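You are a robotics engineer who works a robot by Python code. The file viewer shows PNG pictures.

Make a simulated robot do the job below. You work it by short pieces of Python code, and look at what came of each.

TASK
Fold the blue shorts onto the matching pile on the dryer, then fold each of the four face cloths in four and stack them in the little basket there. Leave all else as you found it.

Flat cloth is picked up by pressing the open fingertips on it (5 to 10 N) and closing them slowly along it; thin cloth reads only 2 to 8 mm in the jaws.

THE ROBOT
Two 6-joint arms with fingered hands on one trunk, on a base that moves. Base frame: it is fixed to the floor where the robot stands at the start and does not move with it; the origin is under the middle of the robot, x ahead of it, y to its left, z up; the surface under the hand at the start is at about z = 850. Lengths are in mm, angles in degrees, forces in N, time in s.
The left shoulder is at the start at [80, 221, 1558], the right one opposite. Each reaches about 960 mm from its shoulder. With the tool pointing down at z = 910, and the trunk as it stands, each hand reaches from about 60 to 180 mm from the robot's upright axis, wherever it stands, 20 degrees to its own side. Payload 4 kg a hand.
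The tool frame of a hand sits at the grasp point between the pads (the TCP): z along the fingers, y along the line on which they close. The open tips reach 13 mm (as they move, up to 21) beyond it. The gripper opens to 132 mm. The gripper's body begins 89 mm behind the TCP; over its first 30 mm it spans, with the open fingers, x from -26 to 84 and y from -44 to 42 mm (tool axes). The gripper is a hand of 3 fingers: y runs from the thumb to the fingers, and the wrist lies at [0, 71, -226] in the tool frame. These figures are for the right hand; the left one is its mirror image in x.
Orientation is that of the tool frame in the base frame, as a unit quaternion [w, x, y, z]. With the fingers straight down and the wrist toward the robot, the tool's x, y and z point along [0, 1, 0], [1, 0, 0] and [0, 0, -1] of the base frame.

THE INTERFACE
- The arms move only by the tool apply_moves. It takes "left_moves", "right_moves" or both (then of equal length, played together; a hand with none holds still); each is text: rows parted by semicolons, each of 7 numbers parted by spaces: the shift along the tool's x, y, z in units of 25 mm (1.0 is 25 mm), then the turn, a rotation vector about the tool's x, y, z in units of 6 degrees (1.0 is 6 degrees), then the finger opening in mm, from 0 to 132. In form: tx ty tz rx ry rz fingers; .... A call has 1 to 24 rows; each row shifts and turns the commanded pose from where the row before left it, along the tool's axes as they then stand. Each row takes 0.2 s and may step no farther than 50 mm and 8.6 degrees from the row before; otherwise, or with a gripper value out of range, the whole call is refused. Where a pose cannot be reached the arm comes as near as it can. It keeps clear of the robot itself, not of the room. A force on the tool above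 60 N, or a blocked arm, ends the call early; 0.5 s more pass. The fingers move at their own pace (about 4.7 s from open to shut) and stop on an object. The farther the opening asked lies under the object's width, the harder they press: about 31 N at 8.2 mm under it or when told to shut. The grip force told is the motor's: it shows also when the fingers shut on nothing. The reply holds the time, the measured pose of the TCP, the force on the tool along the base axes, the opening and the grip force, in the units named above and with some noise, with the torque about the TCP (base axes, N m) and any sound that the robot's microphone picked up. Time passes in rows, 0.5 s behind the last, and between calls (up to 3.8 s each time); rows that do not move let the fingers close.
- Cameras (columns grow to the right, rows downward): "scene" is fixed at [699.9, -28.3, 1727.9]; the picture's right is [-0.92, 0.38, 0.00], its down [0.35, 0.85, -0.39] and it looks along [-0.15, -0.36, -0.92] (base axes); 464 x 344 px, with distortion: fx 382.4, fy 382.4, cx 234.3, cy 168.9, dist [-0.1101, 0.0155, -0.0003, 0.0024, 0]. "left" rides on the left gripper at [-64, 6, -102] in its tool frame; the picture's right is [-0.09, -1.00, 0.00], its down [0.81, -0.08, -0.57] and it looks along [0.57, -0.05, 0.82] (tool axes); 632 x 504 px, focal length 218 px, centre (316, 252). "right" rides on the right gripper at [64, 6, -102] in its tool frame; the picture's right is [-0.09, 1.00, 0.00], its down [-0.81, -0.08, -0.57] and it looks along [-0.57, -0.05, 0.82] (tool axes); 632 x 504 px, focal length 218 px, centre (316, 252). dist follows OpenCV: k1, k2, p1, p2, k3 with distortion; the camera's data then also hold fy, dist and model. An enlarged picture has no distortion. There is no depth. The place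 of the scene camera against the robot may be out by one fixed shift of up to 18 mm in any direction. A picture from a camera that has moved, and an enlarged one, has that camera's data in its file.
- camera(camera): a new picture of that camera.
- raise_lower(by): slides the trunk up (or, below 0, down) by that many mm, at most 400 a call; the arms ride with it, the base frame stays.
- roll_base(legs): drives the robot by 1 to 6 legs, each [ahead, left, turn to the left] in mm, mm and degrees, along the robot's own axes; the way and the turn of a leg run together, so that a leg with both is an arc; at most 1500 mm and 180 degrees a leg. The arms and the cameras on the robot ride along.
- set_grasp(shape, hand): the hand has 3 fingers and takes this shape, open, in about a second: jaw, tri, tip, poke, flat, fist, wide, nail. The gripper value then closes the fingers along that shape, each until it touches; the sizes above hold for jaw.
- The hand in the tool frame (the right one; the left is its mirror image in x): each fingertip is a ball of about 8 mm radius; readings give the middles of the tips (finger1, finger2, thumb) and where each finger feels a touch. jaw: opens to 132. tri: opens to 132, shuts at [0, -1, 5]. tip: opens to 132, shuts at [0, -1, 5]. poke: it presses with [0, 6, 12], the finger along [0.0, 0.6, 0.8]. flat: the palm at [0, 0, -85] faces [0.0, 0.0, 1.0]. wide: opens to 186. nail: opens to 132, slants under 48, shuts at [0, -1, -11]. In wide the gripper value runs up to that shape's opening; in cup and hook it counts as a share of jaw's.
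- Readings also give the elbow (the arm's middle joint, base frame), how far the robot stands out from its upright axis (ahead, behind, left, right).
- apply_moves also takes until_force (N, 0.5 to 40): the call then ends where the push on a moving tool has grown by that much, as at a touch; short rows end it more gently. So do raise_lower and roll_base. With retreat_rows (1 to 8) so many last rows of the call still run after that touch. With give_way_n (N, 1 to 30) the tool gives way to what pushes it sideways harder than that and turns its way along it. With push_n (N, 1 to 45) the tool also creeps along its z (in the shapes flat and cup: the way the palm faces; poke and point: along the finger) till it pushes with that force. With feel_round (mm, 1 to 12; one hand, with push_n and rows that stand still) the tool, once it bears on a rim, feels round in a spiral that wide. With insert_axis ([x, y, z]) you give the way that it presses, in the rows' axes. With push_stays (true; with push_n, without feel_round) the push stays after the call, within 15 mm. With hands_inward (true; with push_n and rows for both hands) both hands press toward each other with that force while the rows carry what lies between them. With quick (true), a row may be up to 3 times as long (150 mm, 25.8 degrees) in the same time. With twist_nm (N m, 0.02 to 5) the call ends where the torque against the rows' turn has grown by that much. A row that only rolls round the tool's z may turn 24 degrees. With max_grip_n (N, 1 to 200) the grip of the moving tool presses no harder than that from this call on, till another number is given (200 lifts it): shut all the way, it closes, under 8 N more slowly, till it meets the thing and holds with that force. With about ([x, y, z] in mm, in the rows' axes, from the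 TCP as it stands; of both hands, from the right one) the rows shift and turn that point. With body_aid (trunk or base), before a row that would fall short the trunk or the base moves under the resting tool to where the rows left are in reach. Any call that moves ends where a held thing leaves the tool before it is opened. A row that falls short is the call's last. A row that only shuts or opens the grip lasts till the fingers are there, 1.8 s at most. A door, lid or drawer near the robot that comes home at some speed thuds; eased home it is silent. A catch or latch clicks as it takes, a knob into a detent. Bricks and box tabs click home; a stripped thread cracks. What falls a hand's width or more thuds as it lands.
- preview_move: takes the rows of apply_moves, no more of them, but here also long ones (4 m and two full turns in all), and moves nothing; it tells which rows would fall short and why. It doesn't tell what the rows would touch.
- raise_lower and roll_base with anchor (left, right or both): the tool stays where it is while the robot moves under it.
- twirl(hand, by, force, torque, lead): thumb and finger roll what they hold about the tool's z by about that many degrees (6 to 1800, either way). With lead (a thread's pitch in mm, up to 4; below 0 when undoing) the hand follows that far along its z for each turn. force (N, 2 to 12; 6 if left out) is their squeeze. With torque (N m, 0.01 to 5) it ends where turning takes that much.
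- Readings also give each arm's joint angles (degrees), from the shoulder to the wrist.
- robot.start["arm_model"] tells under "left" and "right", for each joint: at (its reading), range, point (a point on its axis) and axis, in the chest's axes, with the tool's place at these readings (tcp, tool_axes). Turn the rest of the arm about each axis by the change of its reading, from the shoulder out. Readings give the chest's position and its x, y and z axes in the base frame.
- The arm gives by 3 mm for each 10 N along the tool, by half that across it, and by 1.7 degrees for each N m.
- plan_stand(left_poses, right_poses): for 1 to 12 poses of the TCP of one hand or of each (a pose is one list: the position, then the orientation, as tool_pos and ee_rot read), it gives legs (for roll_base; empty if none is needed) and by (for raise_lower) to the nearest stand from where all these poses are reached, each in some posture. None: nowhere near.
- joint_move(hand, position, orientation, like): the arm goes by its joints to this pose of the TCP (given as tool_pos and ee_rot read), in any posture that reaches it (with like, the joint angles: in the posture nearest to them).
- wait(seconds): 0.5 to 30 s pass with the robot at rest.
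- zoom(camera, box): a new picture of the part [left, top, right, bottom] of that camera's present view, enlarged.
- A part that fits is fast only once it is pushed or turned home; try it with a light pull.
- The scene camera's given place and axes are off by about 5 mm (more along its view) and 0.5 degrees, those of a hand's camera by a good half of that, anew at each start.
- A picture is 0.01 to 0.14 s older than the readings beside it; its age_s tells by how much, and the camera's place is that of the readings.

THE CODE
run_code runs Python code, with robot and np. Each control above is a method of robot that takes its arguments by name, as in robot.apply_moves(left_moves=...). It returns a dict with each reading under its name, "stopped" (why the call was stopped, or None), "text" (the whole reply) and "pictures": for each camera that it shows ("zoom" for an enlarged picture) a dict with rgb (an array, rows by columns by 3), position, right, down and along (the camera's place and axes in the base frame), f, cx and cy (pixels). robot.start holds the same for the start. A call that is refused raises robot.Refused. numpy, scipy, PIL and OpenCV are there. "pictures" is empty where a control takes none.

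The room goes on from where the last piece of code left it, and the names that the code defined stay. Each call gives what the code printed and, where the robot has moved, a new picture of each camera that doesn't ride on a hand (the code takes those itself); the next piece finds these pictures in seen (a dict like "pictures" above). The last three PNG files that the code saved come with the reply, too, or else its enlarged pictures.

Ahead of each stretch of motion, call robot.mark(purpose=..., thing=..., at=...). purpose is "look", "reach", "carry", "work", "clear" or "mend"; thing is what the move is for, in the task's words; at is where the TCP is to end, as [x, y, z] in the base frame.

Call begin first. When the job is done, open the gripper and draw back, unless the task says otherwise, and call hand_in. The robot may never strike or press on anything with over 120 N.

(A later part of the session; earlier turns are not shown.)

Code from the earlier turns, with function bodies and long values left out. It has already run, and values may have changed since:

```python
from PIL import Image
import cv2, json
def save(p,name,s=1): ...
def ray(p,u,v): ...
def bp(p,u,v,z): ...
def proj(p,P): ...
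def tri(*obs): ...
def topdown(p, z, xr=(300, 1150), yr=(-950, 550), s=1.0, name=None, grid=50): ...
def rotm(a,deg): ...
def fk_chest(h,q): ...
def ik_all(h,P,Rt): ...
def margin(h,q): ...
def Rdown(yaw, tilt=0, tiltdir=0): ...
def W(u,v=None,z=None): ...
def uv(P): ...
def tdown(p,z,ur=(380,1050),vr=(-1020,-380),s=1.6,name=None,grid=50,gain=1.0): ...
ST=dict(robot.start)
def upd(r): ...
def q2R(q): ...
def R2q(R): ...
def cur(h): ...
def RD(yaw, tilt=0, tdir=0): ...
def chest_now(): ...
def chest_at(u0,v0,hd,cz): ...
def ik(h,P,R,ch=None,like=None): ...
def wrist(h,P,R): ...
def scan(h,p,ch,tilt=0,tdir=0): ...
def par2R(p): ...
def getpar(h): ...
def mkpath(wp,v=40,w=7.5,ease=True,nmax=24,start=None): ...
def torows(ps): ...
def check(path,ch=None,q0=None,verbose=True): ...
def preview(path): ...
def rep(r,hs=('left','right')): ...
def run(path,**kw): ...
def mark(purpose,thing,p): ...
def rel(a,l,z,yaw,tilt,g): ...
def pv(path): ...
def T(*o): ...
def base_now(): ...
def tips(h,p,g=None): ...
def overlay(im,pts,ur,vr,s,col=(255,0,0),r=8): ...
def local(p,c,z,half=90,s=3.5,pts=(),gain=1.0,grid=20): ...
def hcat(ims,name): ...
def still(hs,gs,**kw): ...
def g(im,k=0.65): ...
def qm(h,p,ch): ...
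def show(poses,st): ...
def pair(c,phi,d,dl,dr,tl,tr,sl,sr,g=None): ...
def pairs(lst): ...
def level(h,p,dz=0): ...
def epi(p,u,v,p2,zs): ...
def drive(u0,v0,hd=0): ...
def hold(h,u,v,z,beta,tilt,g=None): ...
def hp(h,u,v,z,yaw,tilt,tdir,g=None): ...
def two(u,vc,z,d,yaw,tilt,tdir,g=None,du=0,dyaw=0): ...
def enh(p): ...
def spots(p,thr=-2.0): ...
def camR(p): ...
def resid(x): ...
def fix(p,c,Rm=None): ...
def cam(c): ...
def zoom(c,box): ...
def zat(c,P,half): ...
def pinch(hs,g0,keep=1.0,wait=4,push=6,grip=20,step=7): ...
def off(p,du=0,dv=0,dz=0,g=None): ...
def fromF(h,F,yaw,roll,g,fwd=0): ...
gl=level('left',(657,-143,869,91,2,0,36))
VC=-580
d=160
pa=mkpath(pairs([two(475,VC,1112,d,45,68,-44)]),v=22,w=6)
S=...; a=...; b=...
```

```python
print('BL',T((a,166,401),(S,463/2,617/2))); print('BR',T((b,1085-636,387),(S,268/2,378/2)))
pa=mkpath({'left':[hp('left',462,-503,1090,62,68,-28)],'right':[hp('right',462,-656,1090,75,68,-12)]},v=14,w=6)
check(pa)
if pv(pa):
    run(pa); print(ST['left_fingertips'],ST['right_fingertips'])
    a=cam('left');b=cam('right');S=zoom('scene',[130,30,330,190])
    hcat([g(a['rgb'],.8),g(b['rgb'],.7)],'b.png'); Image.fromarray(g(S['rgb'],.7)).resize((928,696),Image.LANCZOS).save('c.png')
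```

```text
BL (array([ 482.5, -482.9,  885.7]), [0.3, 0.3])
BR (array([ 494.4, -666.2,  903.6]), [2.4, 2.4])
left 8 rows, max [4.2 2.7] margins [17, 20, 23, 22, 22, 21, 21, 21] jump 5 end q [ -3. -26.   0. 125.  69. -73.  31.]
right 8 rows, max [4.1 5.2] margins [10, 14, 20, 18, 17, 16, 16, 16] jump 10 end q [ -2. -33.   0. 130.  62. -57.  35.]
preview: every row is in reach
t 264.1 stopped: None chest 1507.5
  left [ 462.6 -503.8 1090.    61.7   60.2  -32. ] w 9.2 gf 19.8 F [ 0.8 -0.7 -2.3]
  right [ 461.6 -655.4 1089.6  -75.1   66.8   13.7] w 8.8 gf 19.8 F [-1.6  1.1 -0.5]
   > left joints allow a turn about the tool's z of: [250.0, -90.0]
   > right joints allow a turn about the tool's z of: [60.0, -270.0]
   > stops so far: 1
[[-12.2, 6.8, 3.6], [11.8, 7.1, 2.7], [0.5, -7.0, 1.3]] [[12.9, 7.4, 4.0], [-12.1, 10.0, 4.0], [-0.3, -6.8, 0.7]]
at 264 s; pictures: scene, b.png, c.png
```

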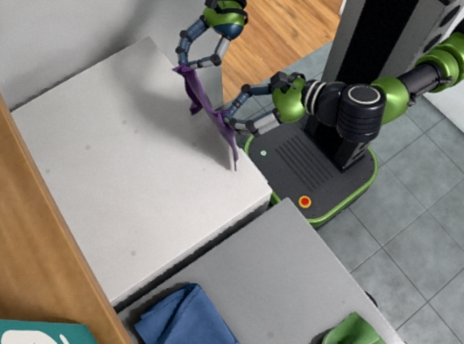

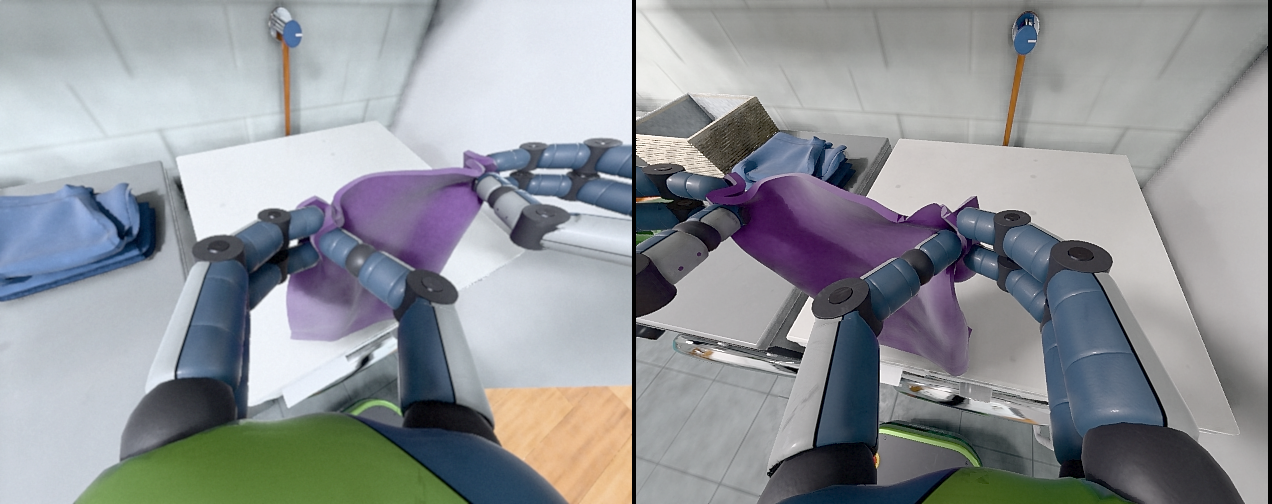

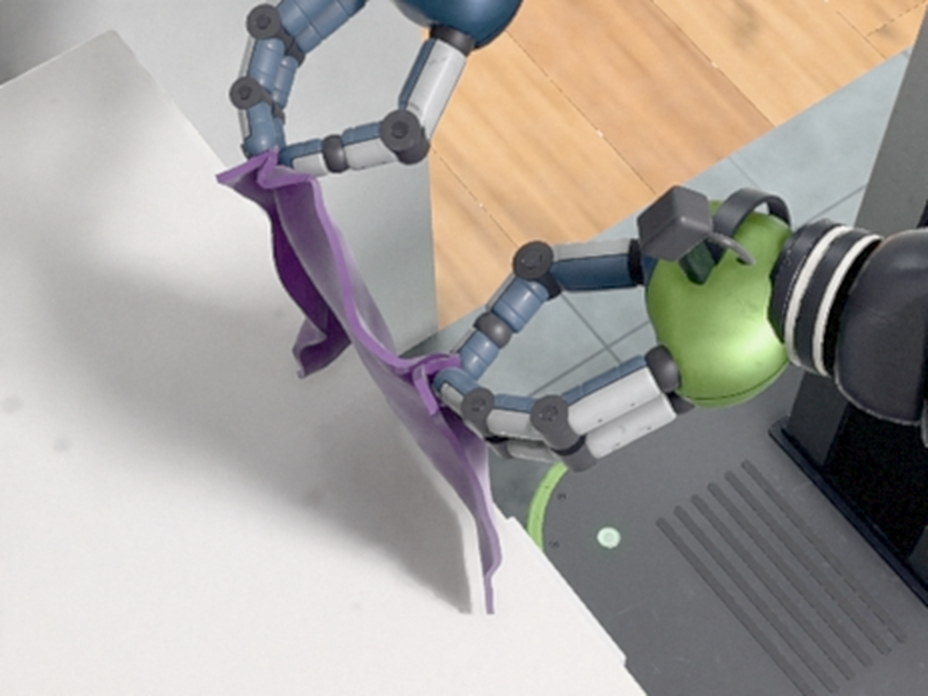

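```python
mark('work','purple face cloth',(570,-490,884))
d=155
pa=mkpath(pairs([two(462,-640,1085,d,62,68,-26),two(470,-640,1060,d,60,67,-28),two(500,-585,1048,d,56,66,-32),two(565,-566,1030,d,50,64,-40)]),v=16,w=6)
check(pa)
if pv(pa):
    run(pa); print(ST['left_fingertips'],ST['right_fingertips'])
    L=cam('left');R=cam('right');S=zoom('scene',[120,60,320,220])
    hcat([g(L['rgb'],.8),g(R['rgb'],.7)],'b.png'); Image.fromarray(g(S['rgb'],.7)).resize((928,696),Image.LANCZOS).save('c.png')
```

```text
left 17 rows, max [14.9  1.6] margins [21, 21, 21, 21, 22, 25, 27, 29, 30, 30, 32, 34, 31, 28, 26, 25, 24] jump 5 end q [  4.  -3.   0.  99.  70. -90.  24.]
right 17 rows, max [14.9  3.8] margins [17, 17, 18, 20, 20, 18, 18, 19, 22, 24, 25, 26, 25, 24, 23, 22, 22] jump 10 end q [  9.  -4.   0. 100.  71. -93.  23.]
preview: right hand would fall short: row 4, 5, 6 (row 4: the arm would meet the robot's body; short by 15.0 mm and 3.0 degrees; another posture of the arm reaches the last pose; with body_aid the robot looks for a place from which the rows are in reach)
at 264 s; pictures: scene
```

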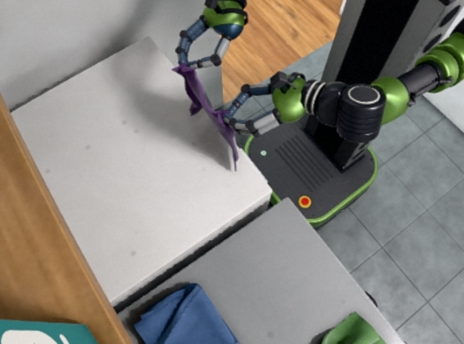

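```python
pa=mkpath(pairs([two(488,-628,1088,d,60,67,-30),two(495,-630,1060,d,58,66,-32),two(520,-578,1048,d,54,65,-36),two(580,-560,1032,d,50,64,-40)]),v=16,w=6)
check(pa)
if pv(pa):
    run(pa); print(ST['left_fingertips'],ST['right_fingertips'])
    L=cam('left');R=cam('right');S=zoom('scene',[120,60,320,220])
    hcat([g(L['rgb'],.8),g(R['rgb'],.7)],'b.png'); Image.fromarray(g(S['rgb'],.7)).resize((928,696),Image.LANCZOS).save('c.png')
```

```text
left 16 rows, max [15.   1.5] margins [22, 22, 23, 24, 26, 29, 31, 33, 34, 32, 29, 27, 25, 24, 24, 24] jump 4 end q [  5.  -1.   0.  97.  70. -91.  24.]
right 16 rows, max [15.   4.6] margins [17, 18, 20, 23, 17, 17, 17, 18, 20, 22, 23, 23, 23, 23, 23, 23] jump 11 end q [  8.  -2.   0.  98.  70. -92.  23.]
preview: right hand would fall short: row 4, 5 (row 4: the arm would meet the robot's body; short by 13.0 mm and 4.0 degrees; another posture of the arm reaches the last pose; with body_aid the robot looks for a place from which the rows are in reach)
at 264 s; pictures: scene
```

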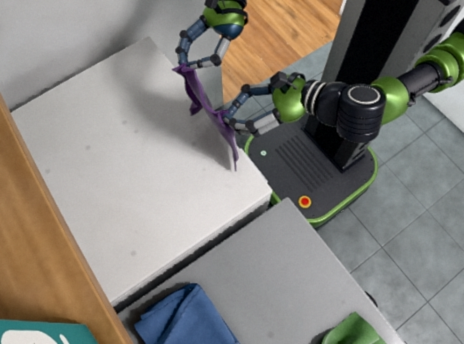

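```python
pa=mkpath(pairs([two(500,-590,1094,d,62,66,-26),two(520,-622,1084,d,60,64,-28),two(522,-624,1060,d,58,64,-30),two(540,-574,1048,d,54,64,-36),two(590,-558,1032,d,50,63,-40)]),v=16,w=6)
check(pa)
if pv(pa):
    run(pa); print(ST['left_fingertips'],ST['right_fingertips'])
    L=cam('left');R=cam('right');S=zoom('scene',[120,60,320,220])
    hcat([g(L['rgb'],.8),g(R['rgb'],.7)],'b.png'); Image.fromarray(g(S['rgb'],.7)).resize((928,696),Image.LANCZOS).save('c.png')
```

```text
left 16 rows, max [15.5  1.7] margins [21, 22, 22, 24, 25, 27, 30, 33, 35, 35, 31, 27, 25, 24, 23, 23] jump 5 end q [  5.   1.   0.  95.  70. -91.  25.]
right 16 rows, max [15.5  5.5] margins [17, 18, 21, 23, 25, 23, 21, 20, 21, 22, 23, 23, 23, 23, 23, 23] jump 10 end q [  7.  -0.   0.  96.  70. -92.  25.]
preview: every row is in reach
t 268.9 stopped: None chest 1507.4
  left [ 589.3 -480.  1031.7   50.3   48.3  -40.2] w 9.0 gf 19.3 F [-0.4 -0.3 -1.6]
  right [ 590.8 -635.4 1031.8  -50.4   48.2   40.7] w 8.4 gf 20.4 F [-1.6 -0.  -0.3]
   > left joints allow a turn about the tool's z of: [360.0, -210.0]
   > right joints allow a turn about the tool's z of: [210.0, -360.0]
   > stops so far: 1
[[-12.2, 6.8, 3.6], [11.8, 7.1, 2.7], [0.5, -7.0, 1.3]] [[12.9, 7.4, 4.0], [-11.9, 8.9, 3.9], [-0.3, -6.8, 0.7]]
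at 269 s; pictures: scene, b.png, c.png
```

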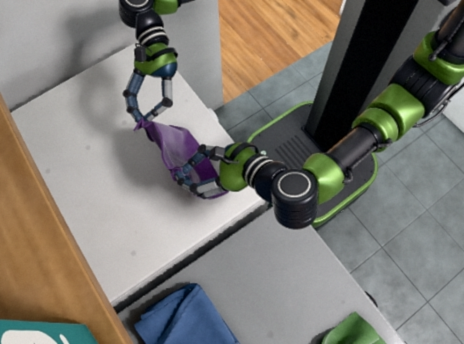

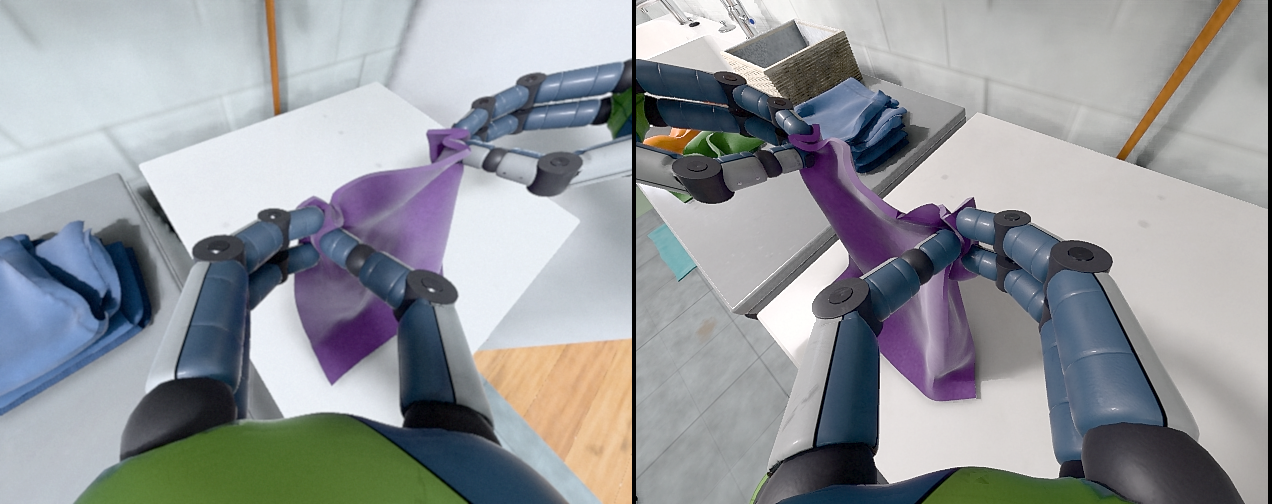

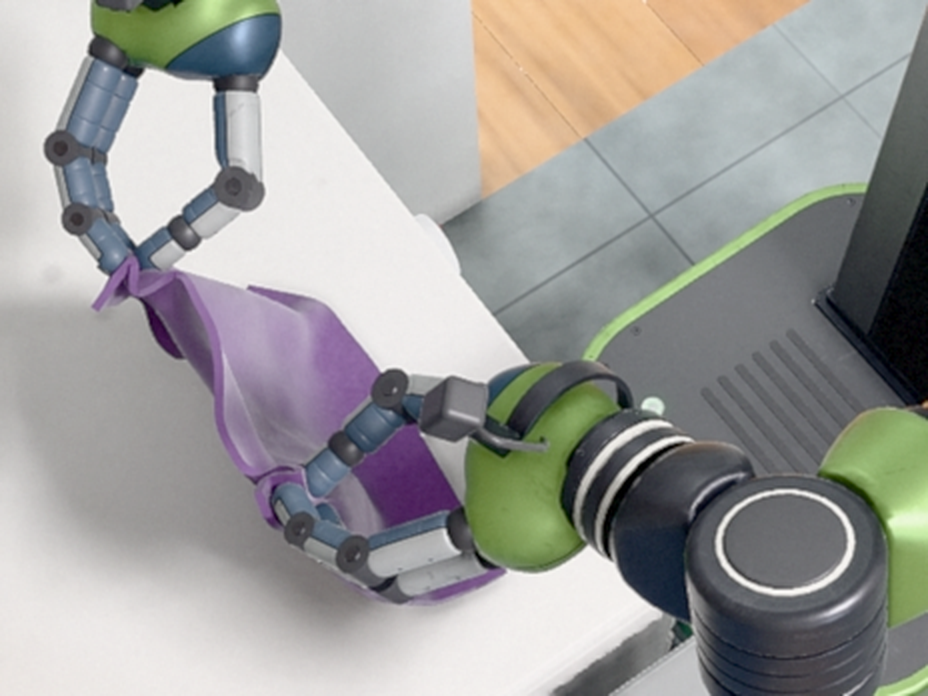

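```python
VC=-558; d=158
pa=mkpath(pairs([two(655,VC,995,d,46,62,-44),two(700,VC,955,d,36,60,-47)]),v=16,w=6)
check(pa)
if pv(pa):
    run(pa)
    L=cam('left');R=cam('right');S=zoom('scene',[100,70,300,260])
    hcat([g(L['rgb'],.8),g(R['rgb'],.7)],'b.png')
    kw=dict(ur=(470,770),vr=(-730,-400),s=1.8,grid=25,gain=1.3)
    hcat([tdown(p,853,**kw) for p in (S,L,R)],'a.png')
```

```text
left 11 rows, max [14.8  2.5] margins [23, 23, 23, 23, 22, 22, 22, 23, 23, 24, 24] jump 6 end q [  4.  27.   0.  50.  62. -91.   1.]
right 11 rows, max [14.8  2.5] margins [23, 23, 22, 22, 22, 22, 22, 22, 22, 23, 23] jump 6 end q [  6.  25.   0.  53.  62. -91.   1.]
preview: every row is in reach
t 271.9 stopped: None chest 1507.4
  left [ 700.2 -479.9  955.4   36.2   41.1  -44. ] w 8.8 gf 19.7 F [-1.3 -0.4 -2. ]
  right [ 700.  -636.9  955.7  -35.7   40.7   43.9] w 8.4 gf 19.7 F [-1.5  0.  -0.2]
   > left joints allow a turn about the tool's z of: [180.0, -160.0]
   > right joints allow a turn about the tool's z of: [150.0, -180.0]
   > stops so far: 1
at 272 s; pictures: scene, b.png, a.png
```

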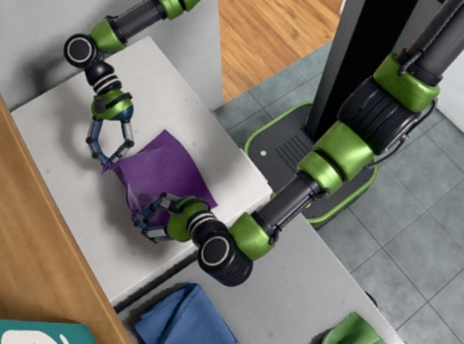

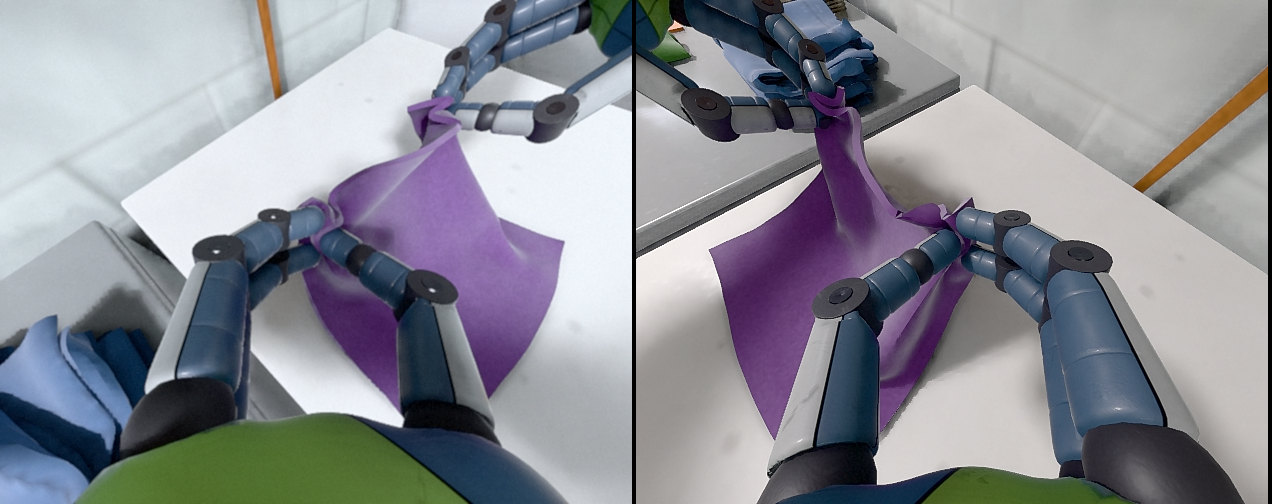

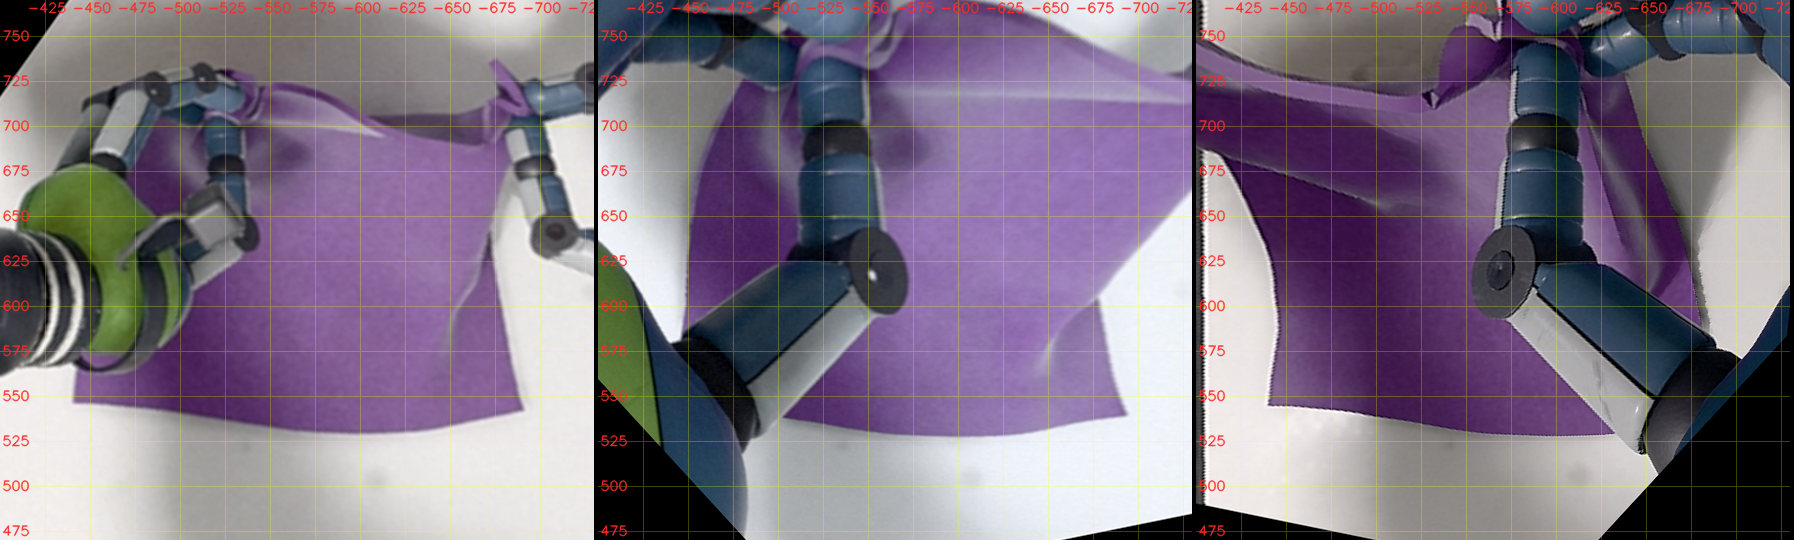

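```python
VC=-566; d=158
pa=mkpath(pairs([two(672,VC+3,950,d,14,55,-48),two(622,VC,924,d,-24,47,-50),two(586,VC,886,d,-50,41,-52)]),v=13,w=6.5)
check(pa)
if pv(pa):
    run(pa)
    L=cam('left');R=cam('right');S=zoom('scene',[100,90,280,250])
    hcat([g(L['rgb'],.8),g(R['rgb'],.7)],'b.png')
    kw=dict(ur=(490,700),vr=(-730,-400),s=1.9,grid=20,gain=1.4)
    hcat([tdown(p,856,**kw) for p in (S,L,R)],'a.png')
```

```text
left 16 rows, max [12.4  6.2] margins [24, 23, 21, 20, 19, 18, 18, 18, 18, 18, 18, 19, 21, 23, 24, 25] jump 5 end q [-11.   9.   0.  80.   2. -90. -41.]
right 16 rows, max [12.4  6.2] margins [22, 21, 20, 19, 18, 17, 16, 16, 16, 17, 17, 19, 20, 22, 24, 24] jump 5 end q [ -7.   8.   0.  82.   2. -90. -43.]
preview: every row is in reach
t 275.7 stopped: None chest 1507.4
  left [ 585.7 -487.   886.   -50.    25.2  -32.2] w 8.4 gf 19.7 F [ 0.1 -0.8 -1.2]
  right [ 586.2 -645.2  885.6   49.8   25.3   32.3] w 7.6 gf 20.0 F [0.  1.  0.2]
   > left joints allow a turn about the tool's z of: [110.0, -220.0]
   > right joints allow a turn about the tool's z of: [220.0, -110.0]
   > stops so far: 1
at 276 s; pictures: scene, b.png, a.png
```

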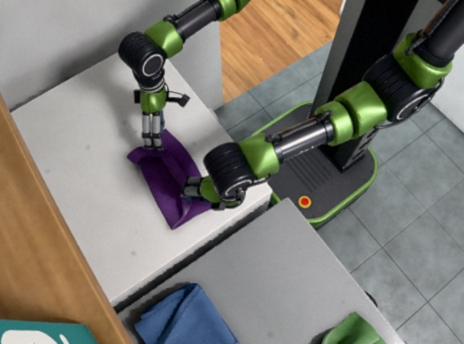

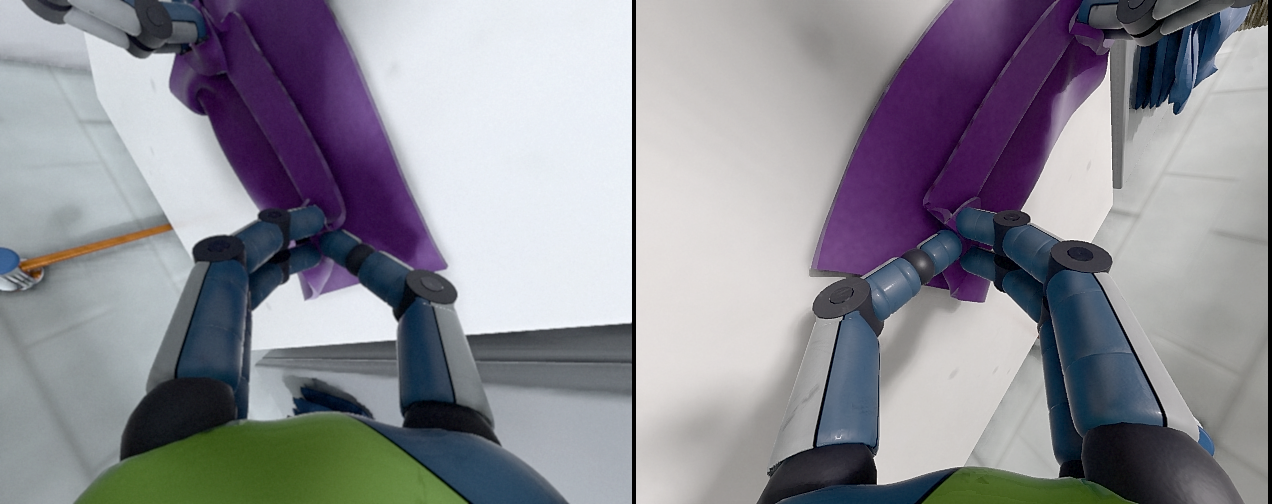

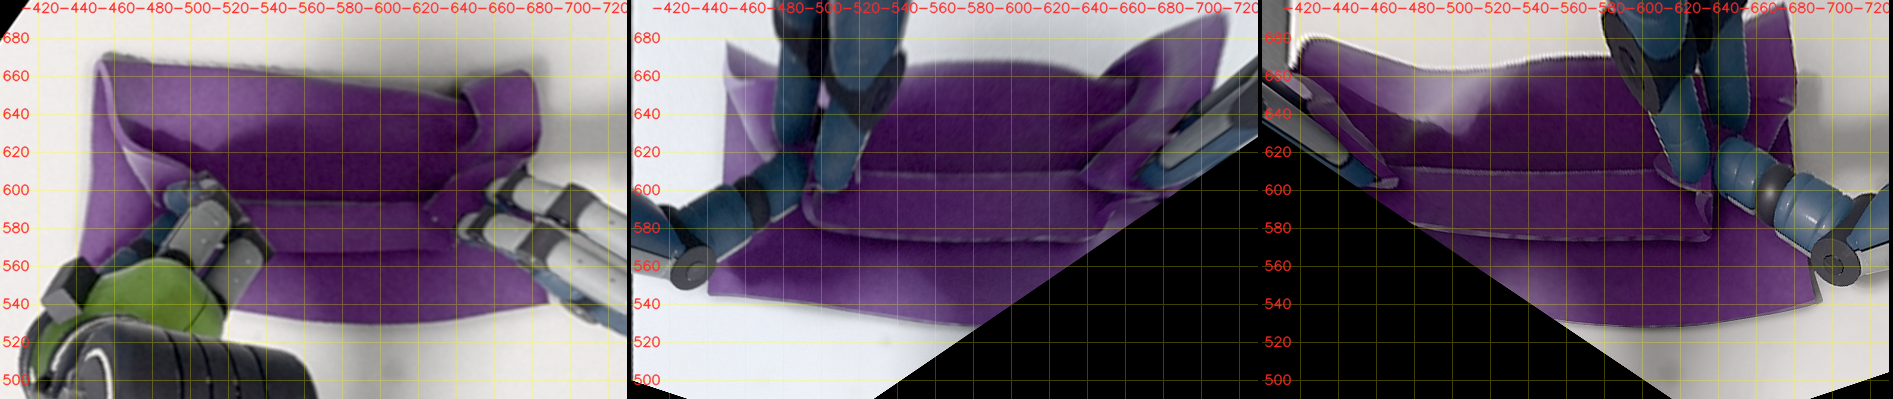

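```python
pa=mkpath(pairs([two(571,VC-2,883,163,-50,41,-52)]),v=8)
run(pa)
mark('clear','purple face cloth',(570,-550,955))
still(('left','right'),[26,26,26])
def retreat(vc,d,u,hov):
    l=vc+d/2; r_=vc-d/2
    return mkpath({'left':[hp('left',u-20,l+24,886,-50,42,-50,28),hp('left',u-42,l+44,908,-42,46,-42,32),hp('left',u-30,l+5,960,20,43,-22,50),hp('left',hov[0],hov[1],955,88,24,0,60)],
           'right':[hp('right',u-20,r_-24,886,-50,42,-50,28),hp('right',u-42,r_-44,908,-42,46,-42,32),hp('right',535,r_-85,965,10,50,-22,36),hp('right',560,-765,1010,58,46,-12,36)]},v=22,w=7.6)
pa=retreat(VC-2,163,571,(570,-555))
check(pa)
if pv(pa):
    run(pa)
    L=cam('left');R=cam('right');S=zoom('scene',[100,90,280,250])
    hcat([g(L['rgb'],.8),g(R['rgb'],.7)],'b.png')
    kw=dict(ur=(490,700),vr=(-730,-400),s=1.9,grid=20,gain=1.4)
    hcat([tdown(p,856,**kw) for p in (S,L,R)],'a.png')
```

```text
t 277.0 stopped: None chest 1507.4
  left [ 571.2 -486.1  883.   -50.    25.2  -32.2] w 8.4 gf 20.2 F [ 0.1 -1.2 -1.2]
  right [ 570.9 -649.6  883.2   49.8   25.3   32.3] w 7.6 gf 19.4 F [-0.4  1.4  0.2]
   > left joints allow a turn about the tool's z of: [110.0, -220.0]
   > right joints allow a turn about the tool's z of: [220.0, -110.0]
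   > stops so far: 1
t 278.3 stopped: None chest 1507.4
  left [ 571.2 -485.7  883.   -50.    25.3  -32.2] w 26.2 gf 0.0 F [ 0.1  0.2 -1.1]
  right [ 571.  -649.8  883.2   49.8   25.3   32.2] w 25.4 gf 0.0 F [-0.6  0.1  0. ]
   > left_mean force: [0.17, -0.19, -1.21]
   > right_mean force: [-0.52, 0.41, 0.11]
   > left joints allow a turn about the tool's z of: [110.0, -220.0]
   > right joints allow a turn about the tool's z of: [220.0, -110.0]
   > stops so far: 1
left 22 rows, max [21.3  7.5] margins [25, 25, 26, 26, 23, 20, 18, 16, 15, 16, 17, 19, 21, 24, 27, 30, 33, 36, 40, 43, 45, 46] jump 9 end q [-22.   5.   0.  96.  32. -69.  97.]
right 22 rows, max [21.  7.] margins [24, 25, 25, 25, 24, 23, 21, 20, 20, 19, 18, 17, 16, 16, 15, 16, 16, 16, 17, 18, 19, 19] jump 6 end q [ 15.  -6.   0. 111.  46. -95.  37.]
preview: every row is in reach
t 283.2 stopped: None chest 1507.4
  left [ 569.6 -555.7  956.    87.8   23.9   -0.3] w 59.2 gf 0.0 F [ 0.4  0.2 -1.2]
  right [ 559.9 -764.9 1010.2  -57.5   45.2    9.8] w 33.6 gf 0.1 F [-1.1  0.7 -0.5]
   > left joints allow a turn about the tool's z of: [80.0, -50.0]
   > right joints allow a turn about the tool's z of: [120.0, -220.0]
   > stops so far: 1
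at 283 s; pictures: scene, b.png, a.png
```

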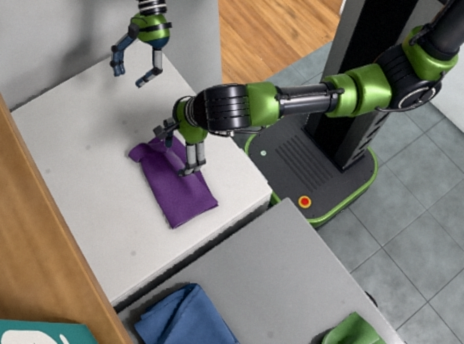

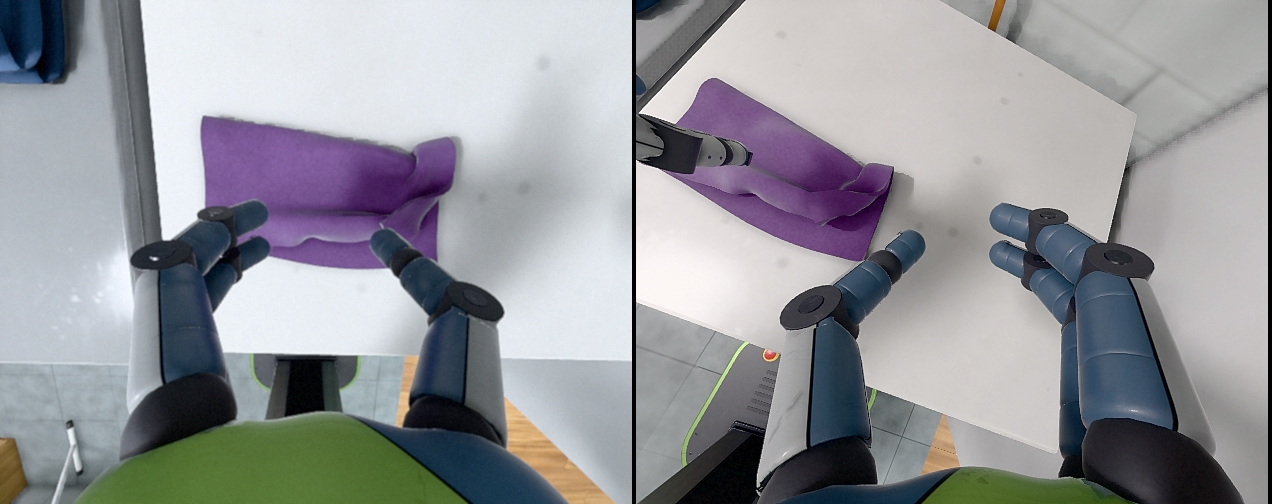

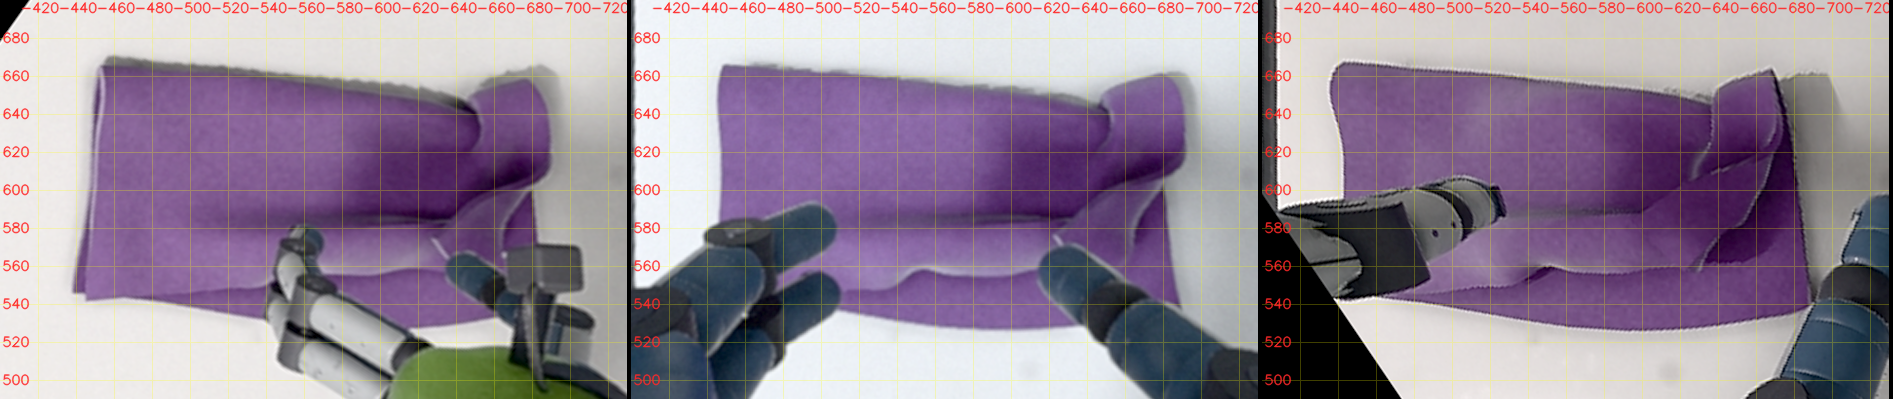

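```python
P=(590,-645,865)
a=zat('left',P,65); b=zat('right',P,65); c=zat('scene',P,65)
hcat([g(a['rgb'],.55),g(b['rgb'],.55),cv2.resize(g(c['rgb'],.55),None,fx=1.45,fy=1.45)],'a.png')
```

```text
at 283 s; pictures: a.png
```

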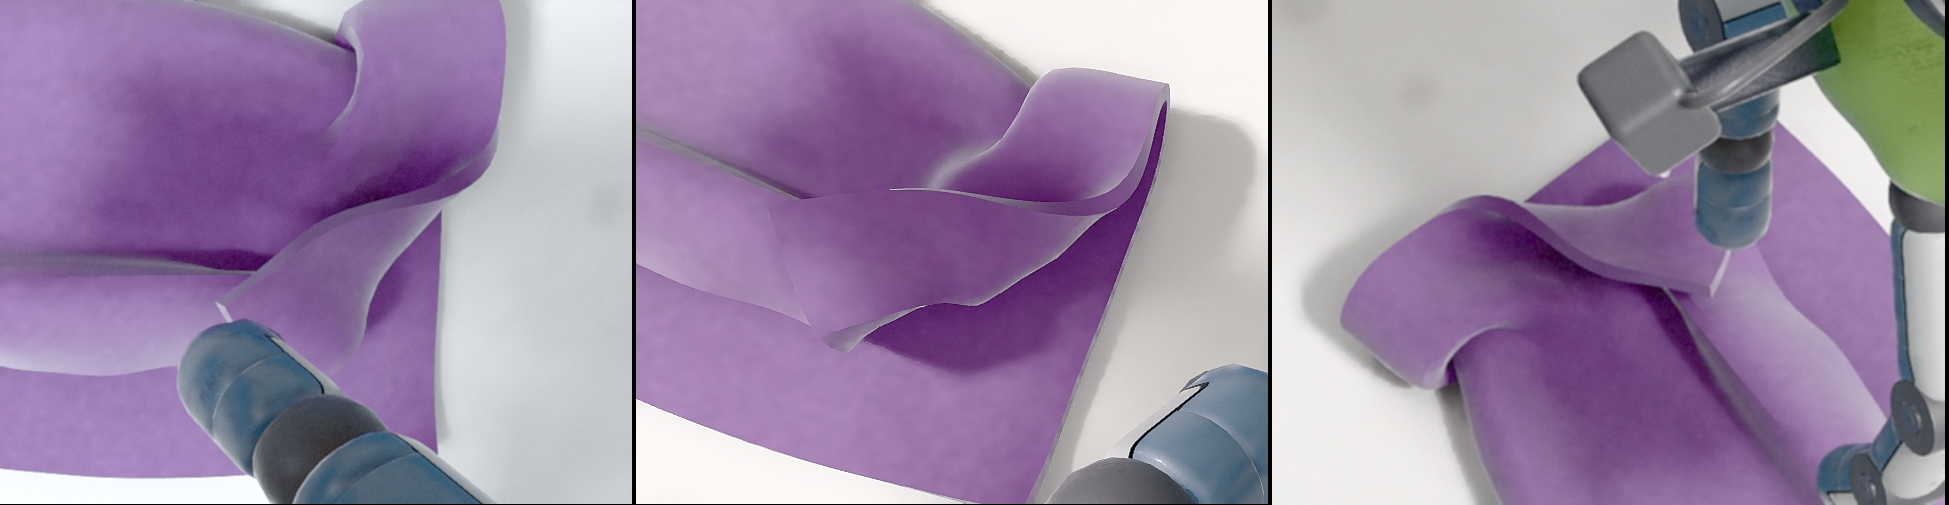

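```python
print('tip',T((a,217,303),(b,132,203),(c,440/1.45,295/1.45)))
print('edge kink',T((b,210,351),(c,390/1.45,173/1.45)))
print('side end',T((a,440,207),(b,482,208)))
print('fold corner',T((b,532,84),(c,70/1.45,322/1.45)))
def match(p1,px,p2,zs=range(855,900,5)):
    return [(z,proj(p2,bp(p1,*px,z)).round().tolist(),uv(bp(p1,*px,z))[:2].round().tolist()) for z in zs]
for px in [(270,268),(320,228),(380,200),(366,310)]:
    print(px,match(a,px,b))
```

```text
tip (array([ 577.7, -612.6,  885.1]), [0.8, 0.3, 0.7])
edge kink (array([ 562. , -646.6,  886.6]), [8.4, 8.4])
side end (array([ 610.3, -675.4,  870.2]), [8.0, 8.0])
fold corner (array([ 658.7, -671.4,  865.2]), [0.5, 0.5])
(270, 268) [(855, [290.0, 268.0], [586.0, -637.0]), (860, [277.0, 258.0], [586.0, -635.0]), (865, [263.0, 247.0], [586.0, -633.0]), (870, [249.0, 236.0], [586.0, -631.0]), (875, [234.0, 224.0], [586.0, -629.0]), (880, [219.0, 211.0], [586.0, -627.0]), (885, [203.0, 198.0], [586.0, -625.0]), (890, [186.0, 185.0], [586.0, -623.0]), (895, [169.0, 171.0], [586.0, -621.0])]
(320, 228) [(855, [354.0, 253.0], [597.0, -649.0]), (860, [341.0, 242.0], [597.0, -647.0]), (865, [327.0, 232.0], [596.0, -645.0]), (870, [313.0, 221.0], [596.0, -642.0]), (875, [299.0, 209.0], [596.0, -640.0]), (880, [283.0, 197.0], [596.0, -638.0]), (885, [267.0, 184.0], [596.0, -636.0]), (890, [251.0, 171.0], [595.0, -633.0]), (895, [233.0, 157.0], [595.0, -631.0])]
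(380, 200) [(855, [422.0, 252.0], [605.0, -664.0]), (860, [409.0, 242.0], [605.0, -662.0]), (865, [395.0, 231.0], [604.0, -659.0]), (870, [381.0, 220.0], [604.0, -657.0]), (875, [366.0, 209.0], [603.0, -654.0]), (880, [351.0, 197.0], [603.0, -651.0]), (885, [335.0, 184.0], [603.0, -649.0]), (890, [318.0, 171.0], [602.0, -646.0]), (895, [300.0, 158.0], [602.0, -644.0])]
(366, 310) [(855, [372.0, 345.0], [576.0, -665.0]), (860, [358.0, 335.0], [576.0, -662.0]), (865, [345.0, 324.0], [576.0, -660.0]), (870, [330.0, 312.0], [576.0, -657.0]), (875, [315.0, 300.0], [577.0, -654.0]), (880, [300.0, 287.0], [577.0, -652.0]), (885, [283.0, 274.0], [577.0, -649.0]), (890, [266.0, 261.0], [578.0, -647.0]), (895, [249.0, 246.0], [578.0, -644.0])]
at 283 s; pictures: none, as the robot has not moved
```

```python
print(getpar('left'), getpar('right'))
```

```text
[ 569.59937329 -555.67386473  956.           87.79182481   23.94896062   -0.28614926   60.        ] [ 559.87327543 -764.94969473 1010.2         -57.45356877   45.15573678    9.80957451   36.        ]
at 283 s; pictures: none, as the robot has not moved
```

```python
pl=zat('left',(580,-640,875),90); pr=zat('right',(580,-640,875),90); ps=zat('scene',(590,-560,865),170)
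hcat([g(pl['rgb'],1.3),g(pr['rgb'],1.3)],'a.png'); hcat([g(ps['rgb'],1.3)],'b.png')
hcat([cam('left')['rgb'],cam('right')['rgb']],'c.png')
print(uv(pl['position']),uv(pr['position']),pl['rgb'].shape,pr['rgb'].shape)
```

```text
[ 587.72740169 -549.23385957 1079.53907614] [ 528.31937281 -752.37599272 1121.55221819] (504, 632, 3) (504, 632, 3)
at 283 s; pictures: a.png, b.png, c.png
```

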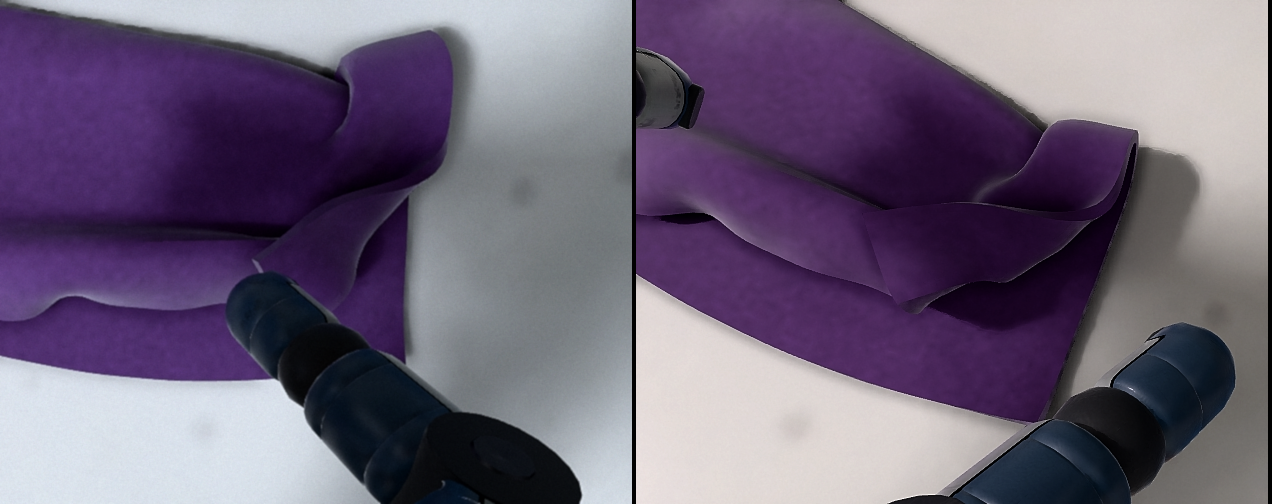

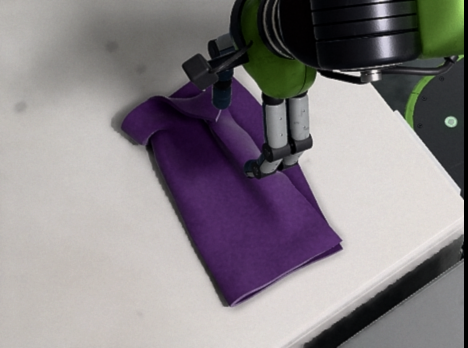

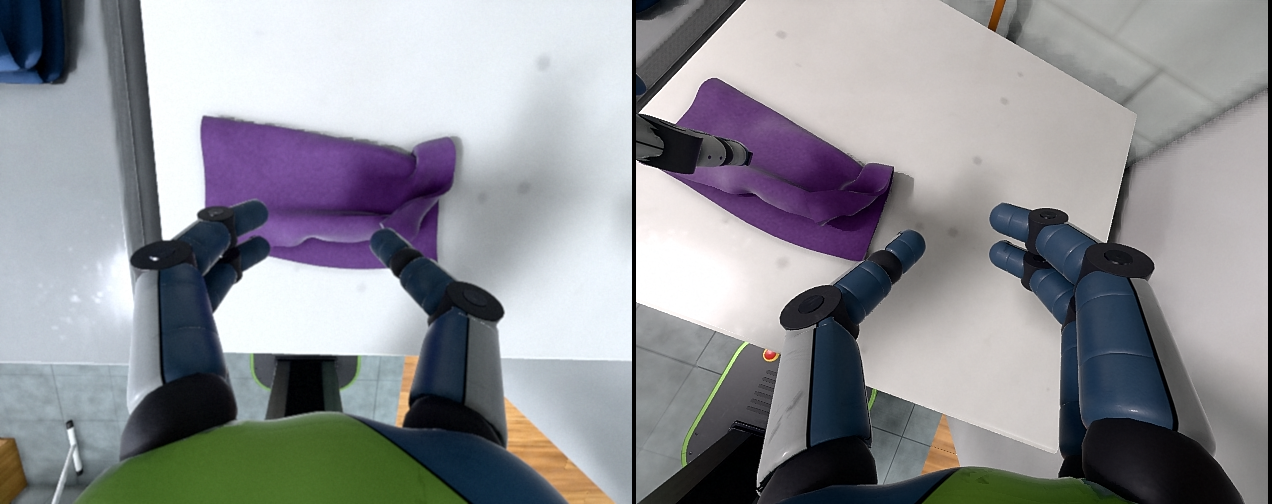

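```python
for z in (858,866):
    hcat([local(pl,(590,-635),z,70,4.2,gain=1.6),local(pr,(590,-635),z,70,4.2,gain=1.6)],'a.png' if z==858 else 'b.png')
for yaw,roll,fwd in ((45,0,0),(45,0,10),(45,8,8),(50,0,15),(55,5,10),(45,-10,0)):
    p=fromF('right',(603,-619,868),yaw,roll,48,fwd)
    q=ik('right',W(p[:3]),par2R(p),None,like=np.array(ST['right_joint angles']))
    print(yaw,roll,fwd,p.round(1),None if q is None else (np.round(q),int(margin('right',q))),[uv(t).round() for t in tips('right',p)])
print(ST['right_joint angles'])
```

```text
45 0 0 [ 580.4 -641.6  873.    45.     0.     0.    48. ] (array([ -19.,   33.,    0.,   44.,  -17., -113.,  -27.]), 2) [array([ 595., -611.,  868.]), array([ 611., -627.,  868.]), array([ 558., -664.,  869.])]
45 0 10 [ 579.8 -641.6  869.    45.    10.     0.    48. ] (array([ -20.,   24.,    0.,   59.,  -19., -110.,  -24.]), 4) [array([ 595., -611.,  867.]), array([ 611., -627.,  869.]), array([ 558., -664.,  861.])]
45 8 8 [ 580.1 -641.1  874.3   45.     2.3   -5.7   48. ] (array([ -21.,   33.,    0.,   43.,  -21., -114.,  -23.]), 1) [array([ 595., -611.,  867.]), array([ 611., -627.,  869.]), array([ 558., -664.,  872.])]
50 0 15 [ 581.8 -643.5  867.5   50.    15.     0.    48. ] (array([ -21.,   20.,    0.,   64.,  -23., -107.,  -26.]), 8) [array([ 594., -611.,  866.]), array([ 612., -627.,  870.]), array([ 563., -668.,  858.])]
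55 5 10 [ 584.1 -644.9  872.5   55.     7.1   -4.1   48. ] (array([ -22.,   27.,    0.,   53.,  -27., -110.,  -32.]), 5) [array([ 593., -612.,  866.]), array([ 613., -626.,  870.]), array([ 566., -671.,  868.])]
45 -10 0 [ 580.1 -641.9  867.4   45.     7.1    7.1   48. ] (array([ -17.,   24.,    0.,   59.,  -14., -110.,  -29.]), 5) [array([ 595., -611.,  868.]), array([ 611., -627.,  868.]), array([ 558., -664.,  858.])]
[15.0, -6.7, 0.0, 112.2, 46.0, -95.5, 36.7]
at 283 s; pictures: a.png, b.png
```

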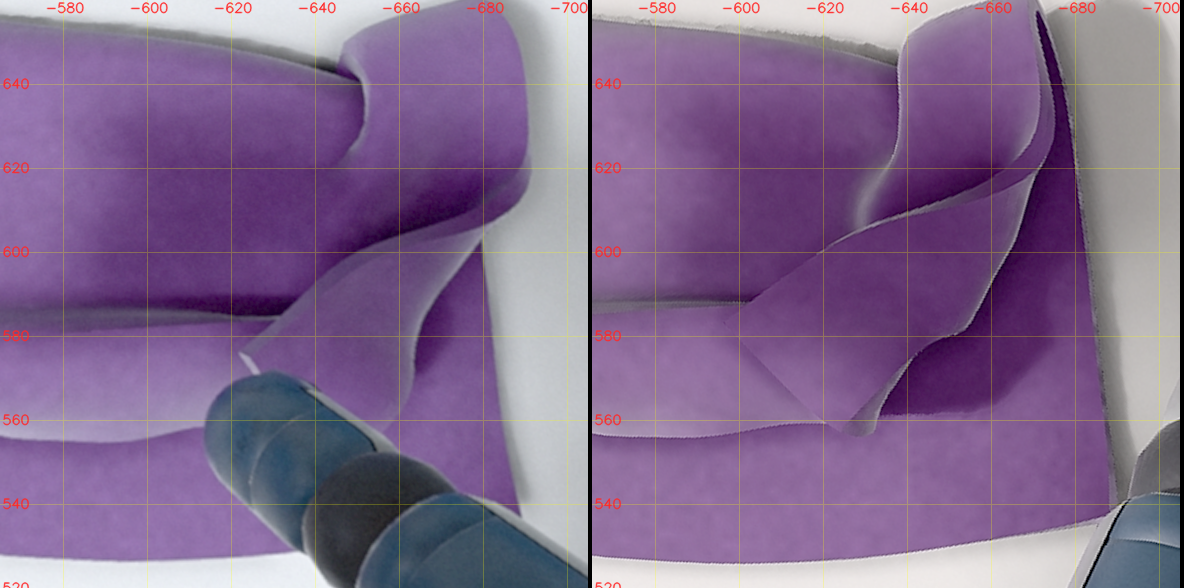

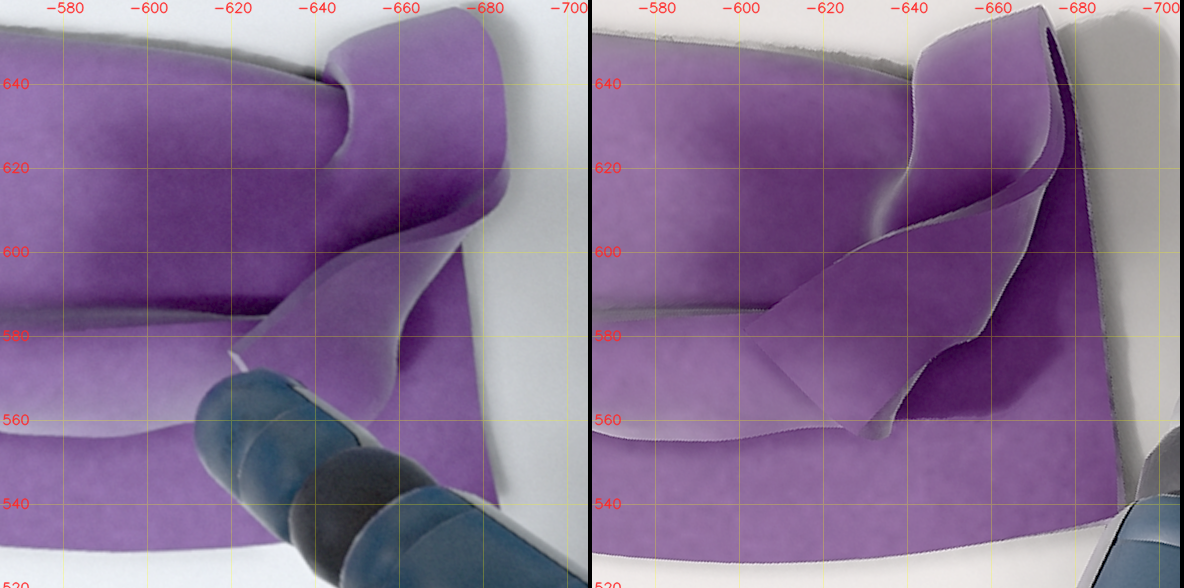

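```python
B=fromF('right',(601,-615,868),52,3,46,10); print(B.round(1),[uv(t).round() for t in tips('right',B)])
path=mkpath({'right':[(560,-715,975,-5,33,5,44),(574,-660,925,42,16,0,46),off(B,1,1,22),tuple(B)],
             'left':[(572,-500,962,88,25,0,60),(574,-470,965,88,25,0,60),(575,-468,965,88,25,0,60),(575,-468,965,88,25,0,60)]},v=20,w=7.5)
check(path); ok=pv(path)
```

```text
[ 581.3 -639.3  871.2   52.     8.2   -2.4   46. ] [array([ 592., -608.,  866.]), array([ 610., -622.,  870.]), array([ 563., -664.,  866.])]
right 20 rows, max [18.6  7.1] margins [18, 16, 14, 11, 9, 6, 4, 2, 0, 0, -1, -2, -3, -3, -3, -2, -1, 1, 3, 4] jump 9 end q [ -22.   26.    0.   55.  -24. -110.  -29.]
left 20 rows, max [8.3 0.2] margins [45, 45, 44, 44, 43, 43, 42, 42, 41, 41, 40, 40, 39, 39, 39, 38, 38, 38, 38, 38] jump 1 end q [-10.   2.   0. 101.  37. -76.  87.]
preview: right hand would fall short: row 11, 12, 13, 14, 15, 16, 17 (row 11: joint 5 at its end (1 is at the shoulder); short by 8.0 mm and 7.0 degrees; no clear posture reaches the last pose from here; it does with the base 71.0 mm ahead and 71.0 to the left; it does with the tool turned by [14.0, 5.0, 2.0] degrees about the base axes; with body_aid the robot looks for a place from which the rows are in reach)
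at 283 s; pictures: scene
```

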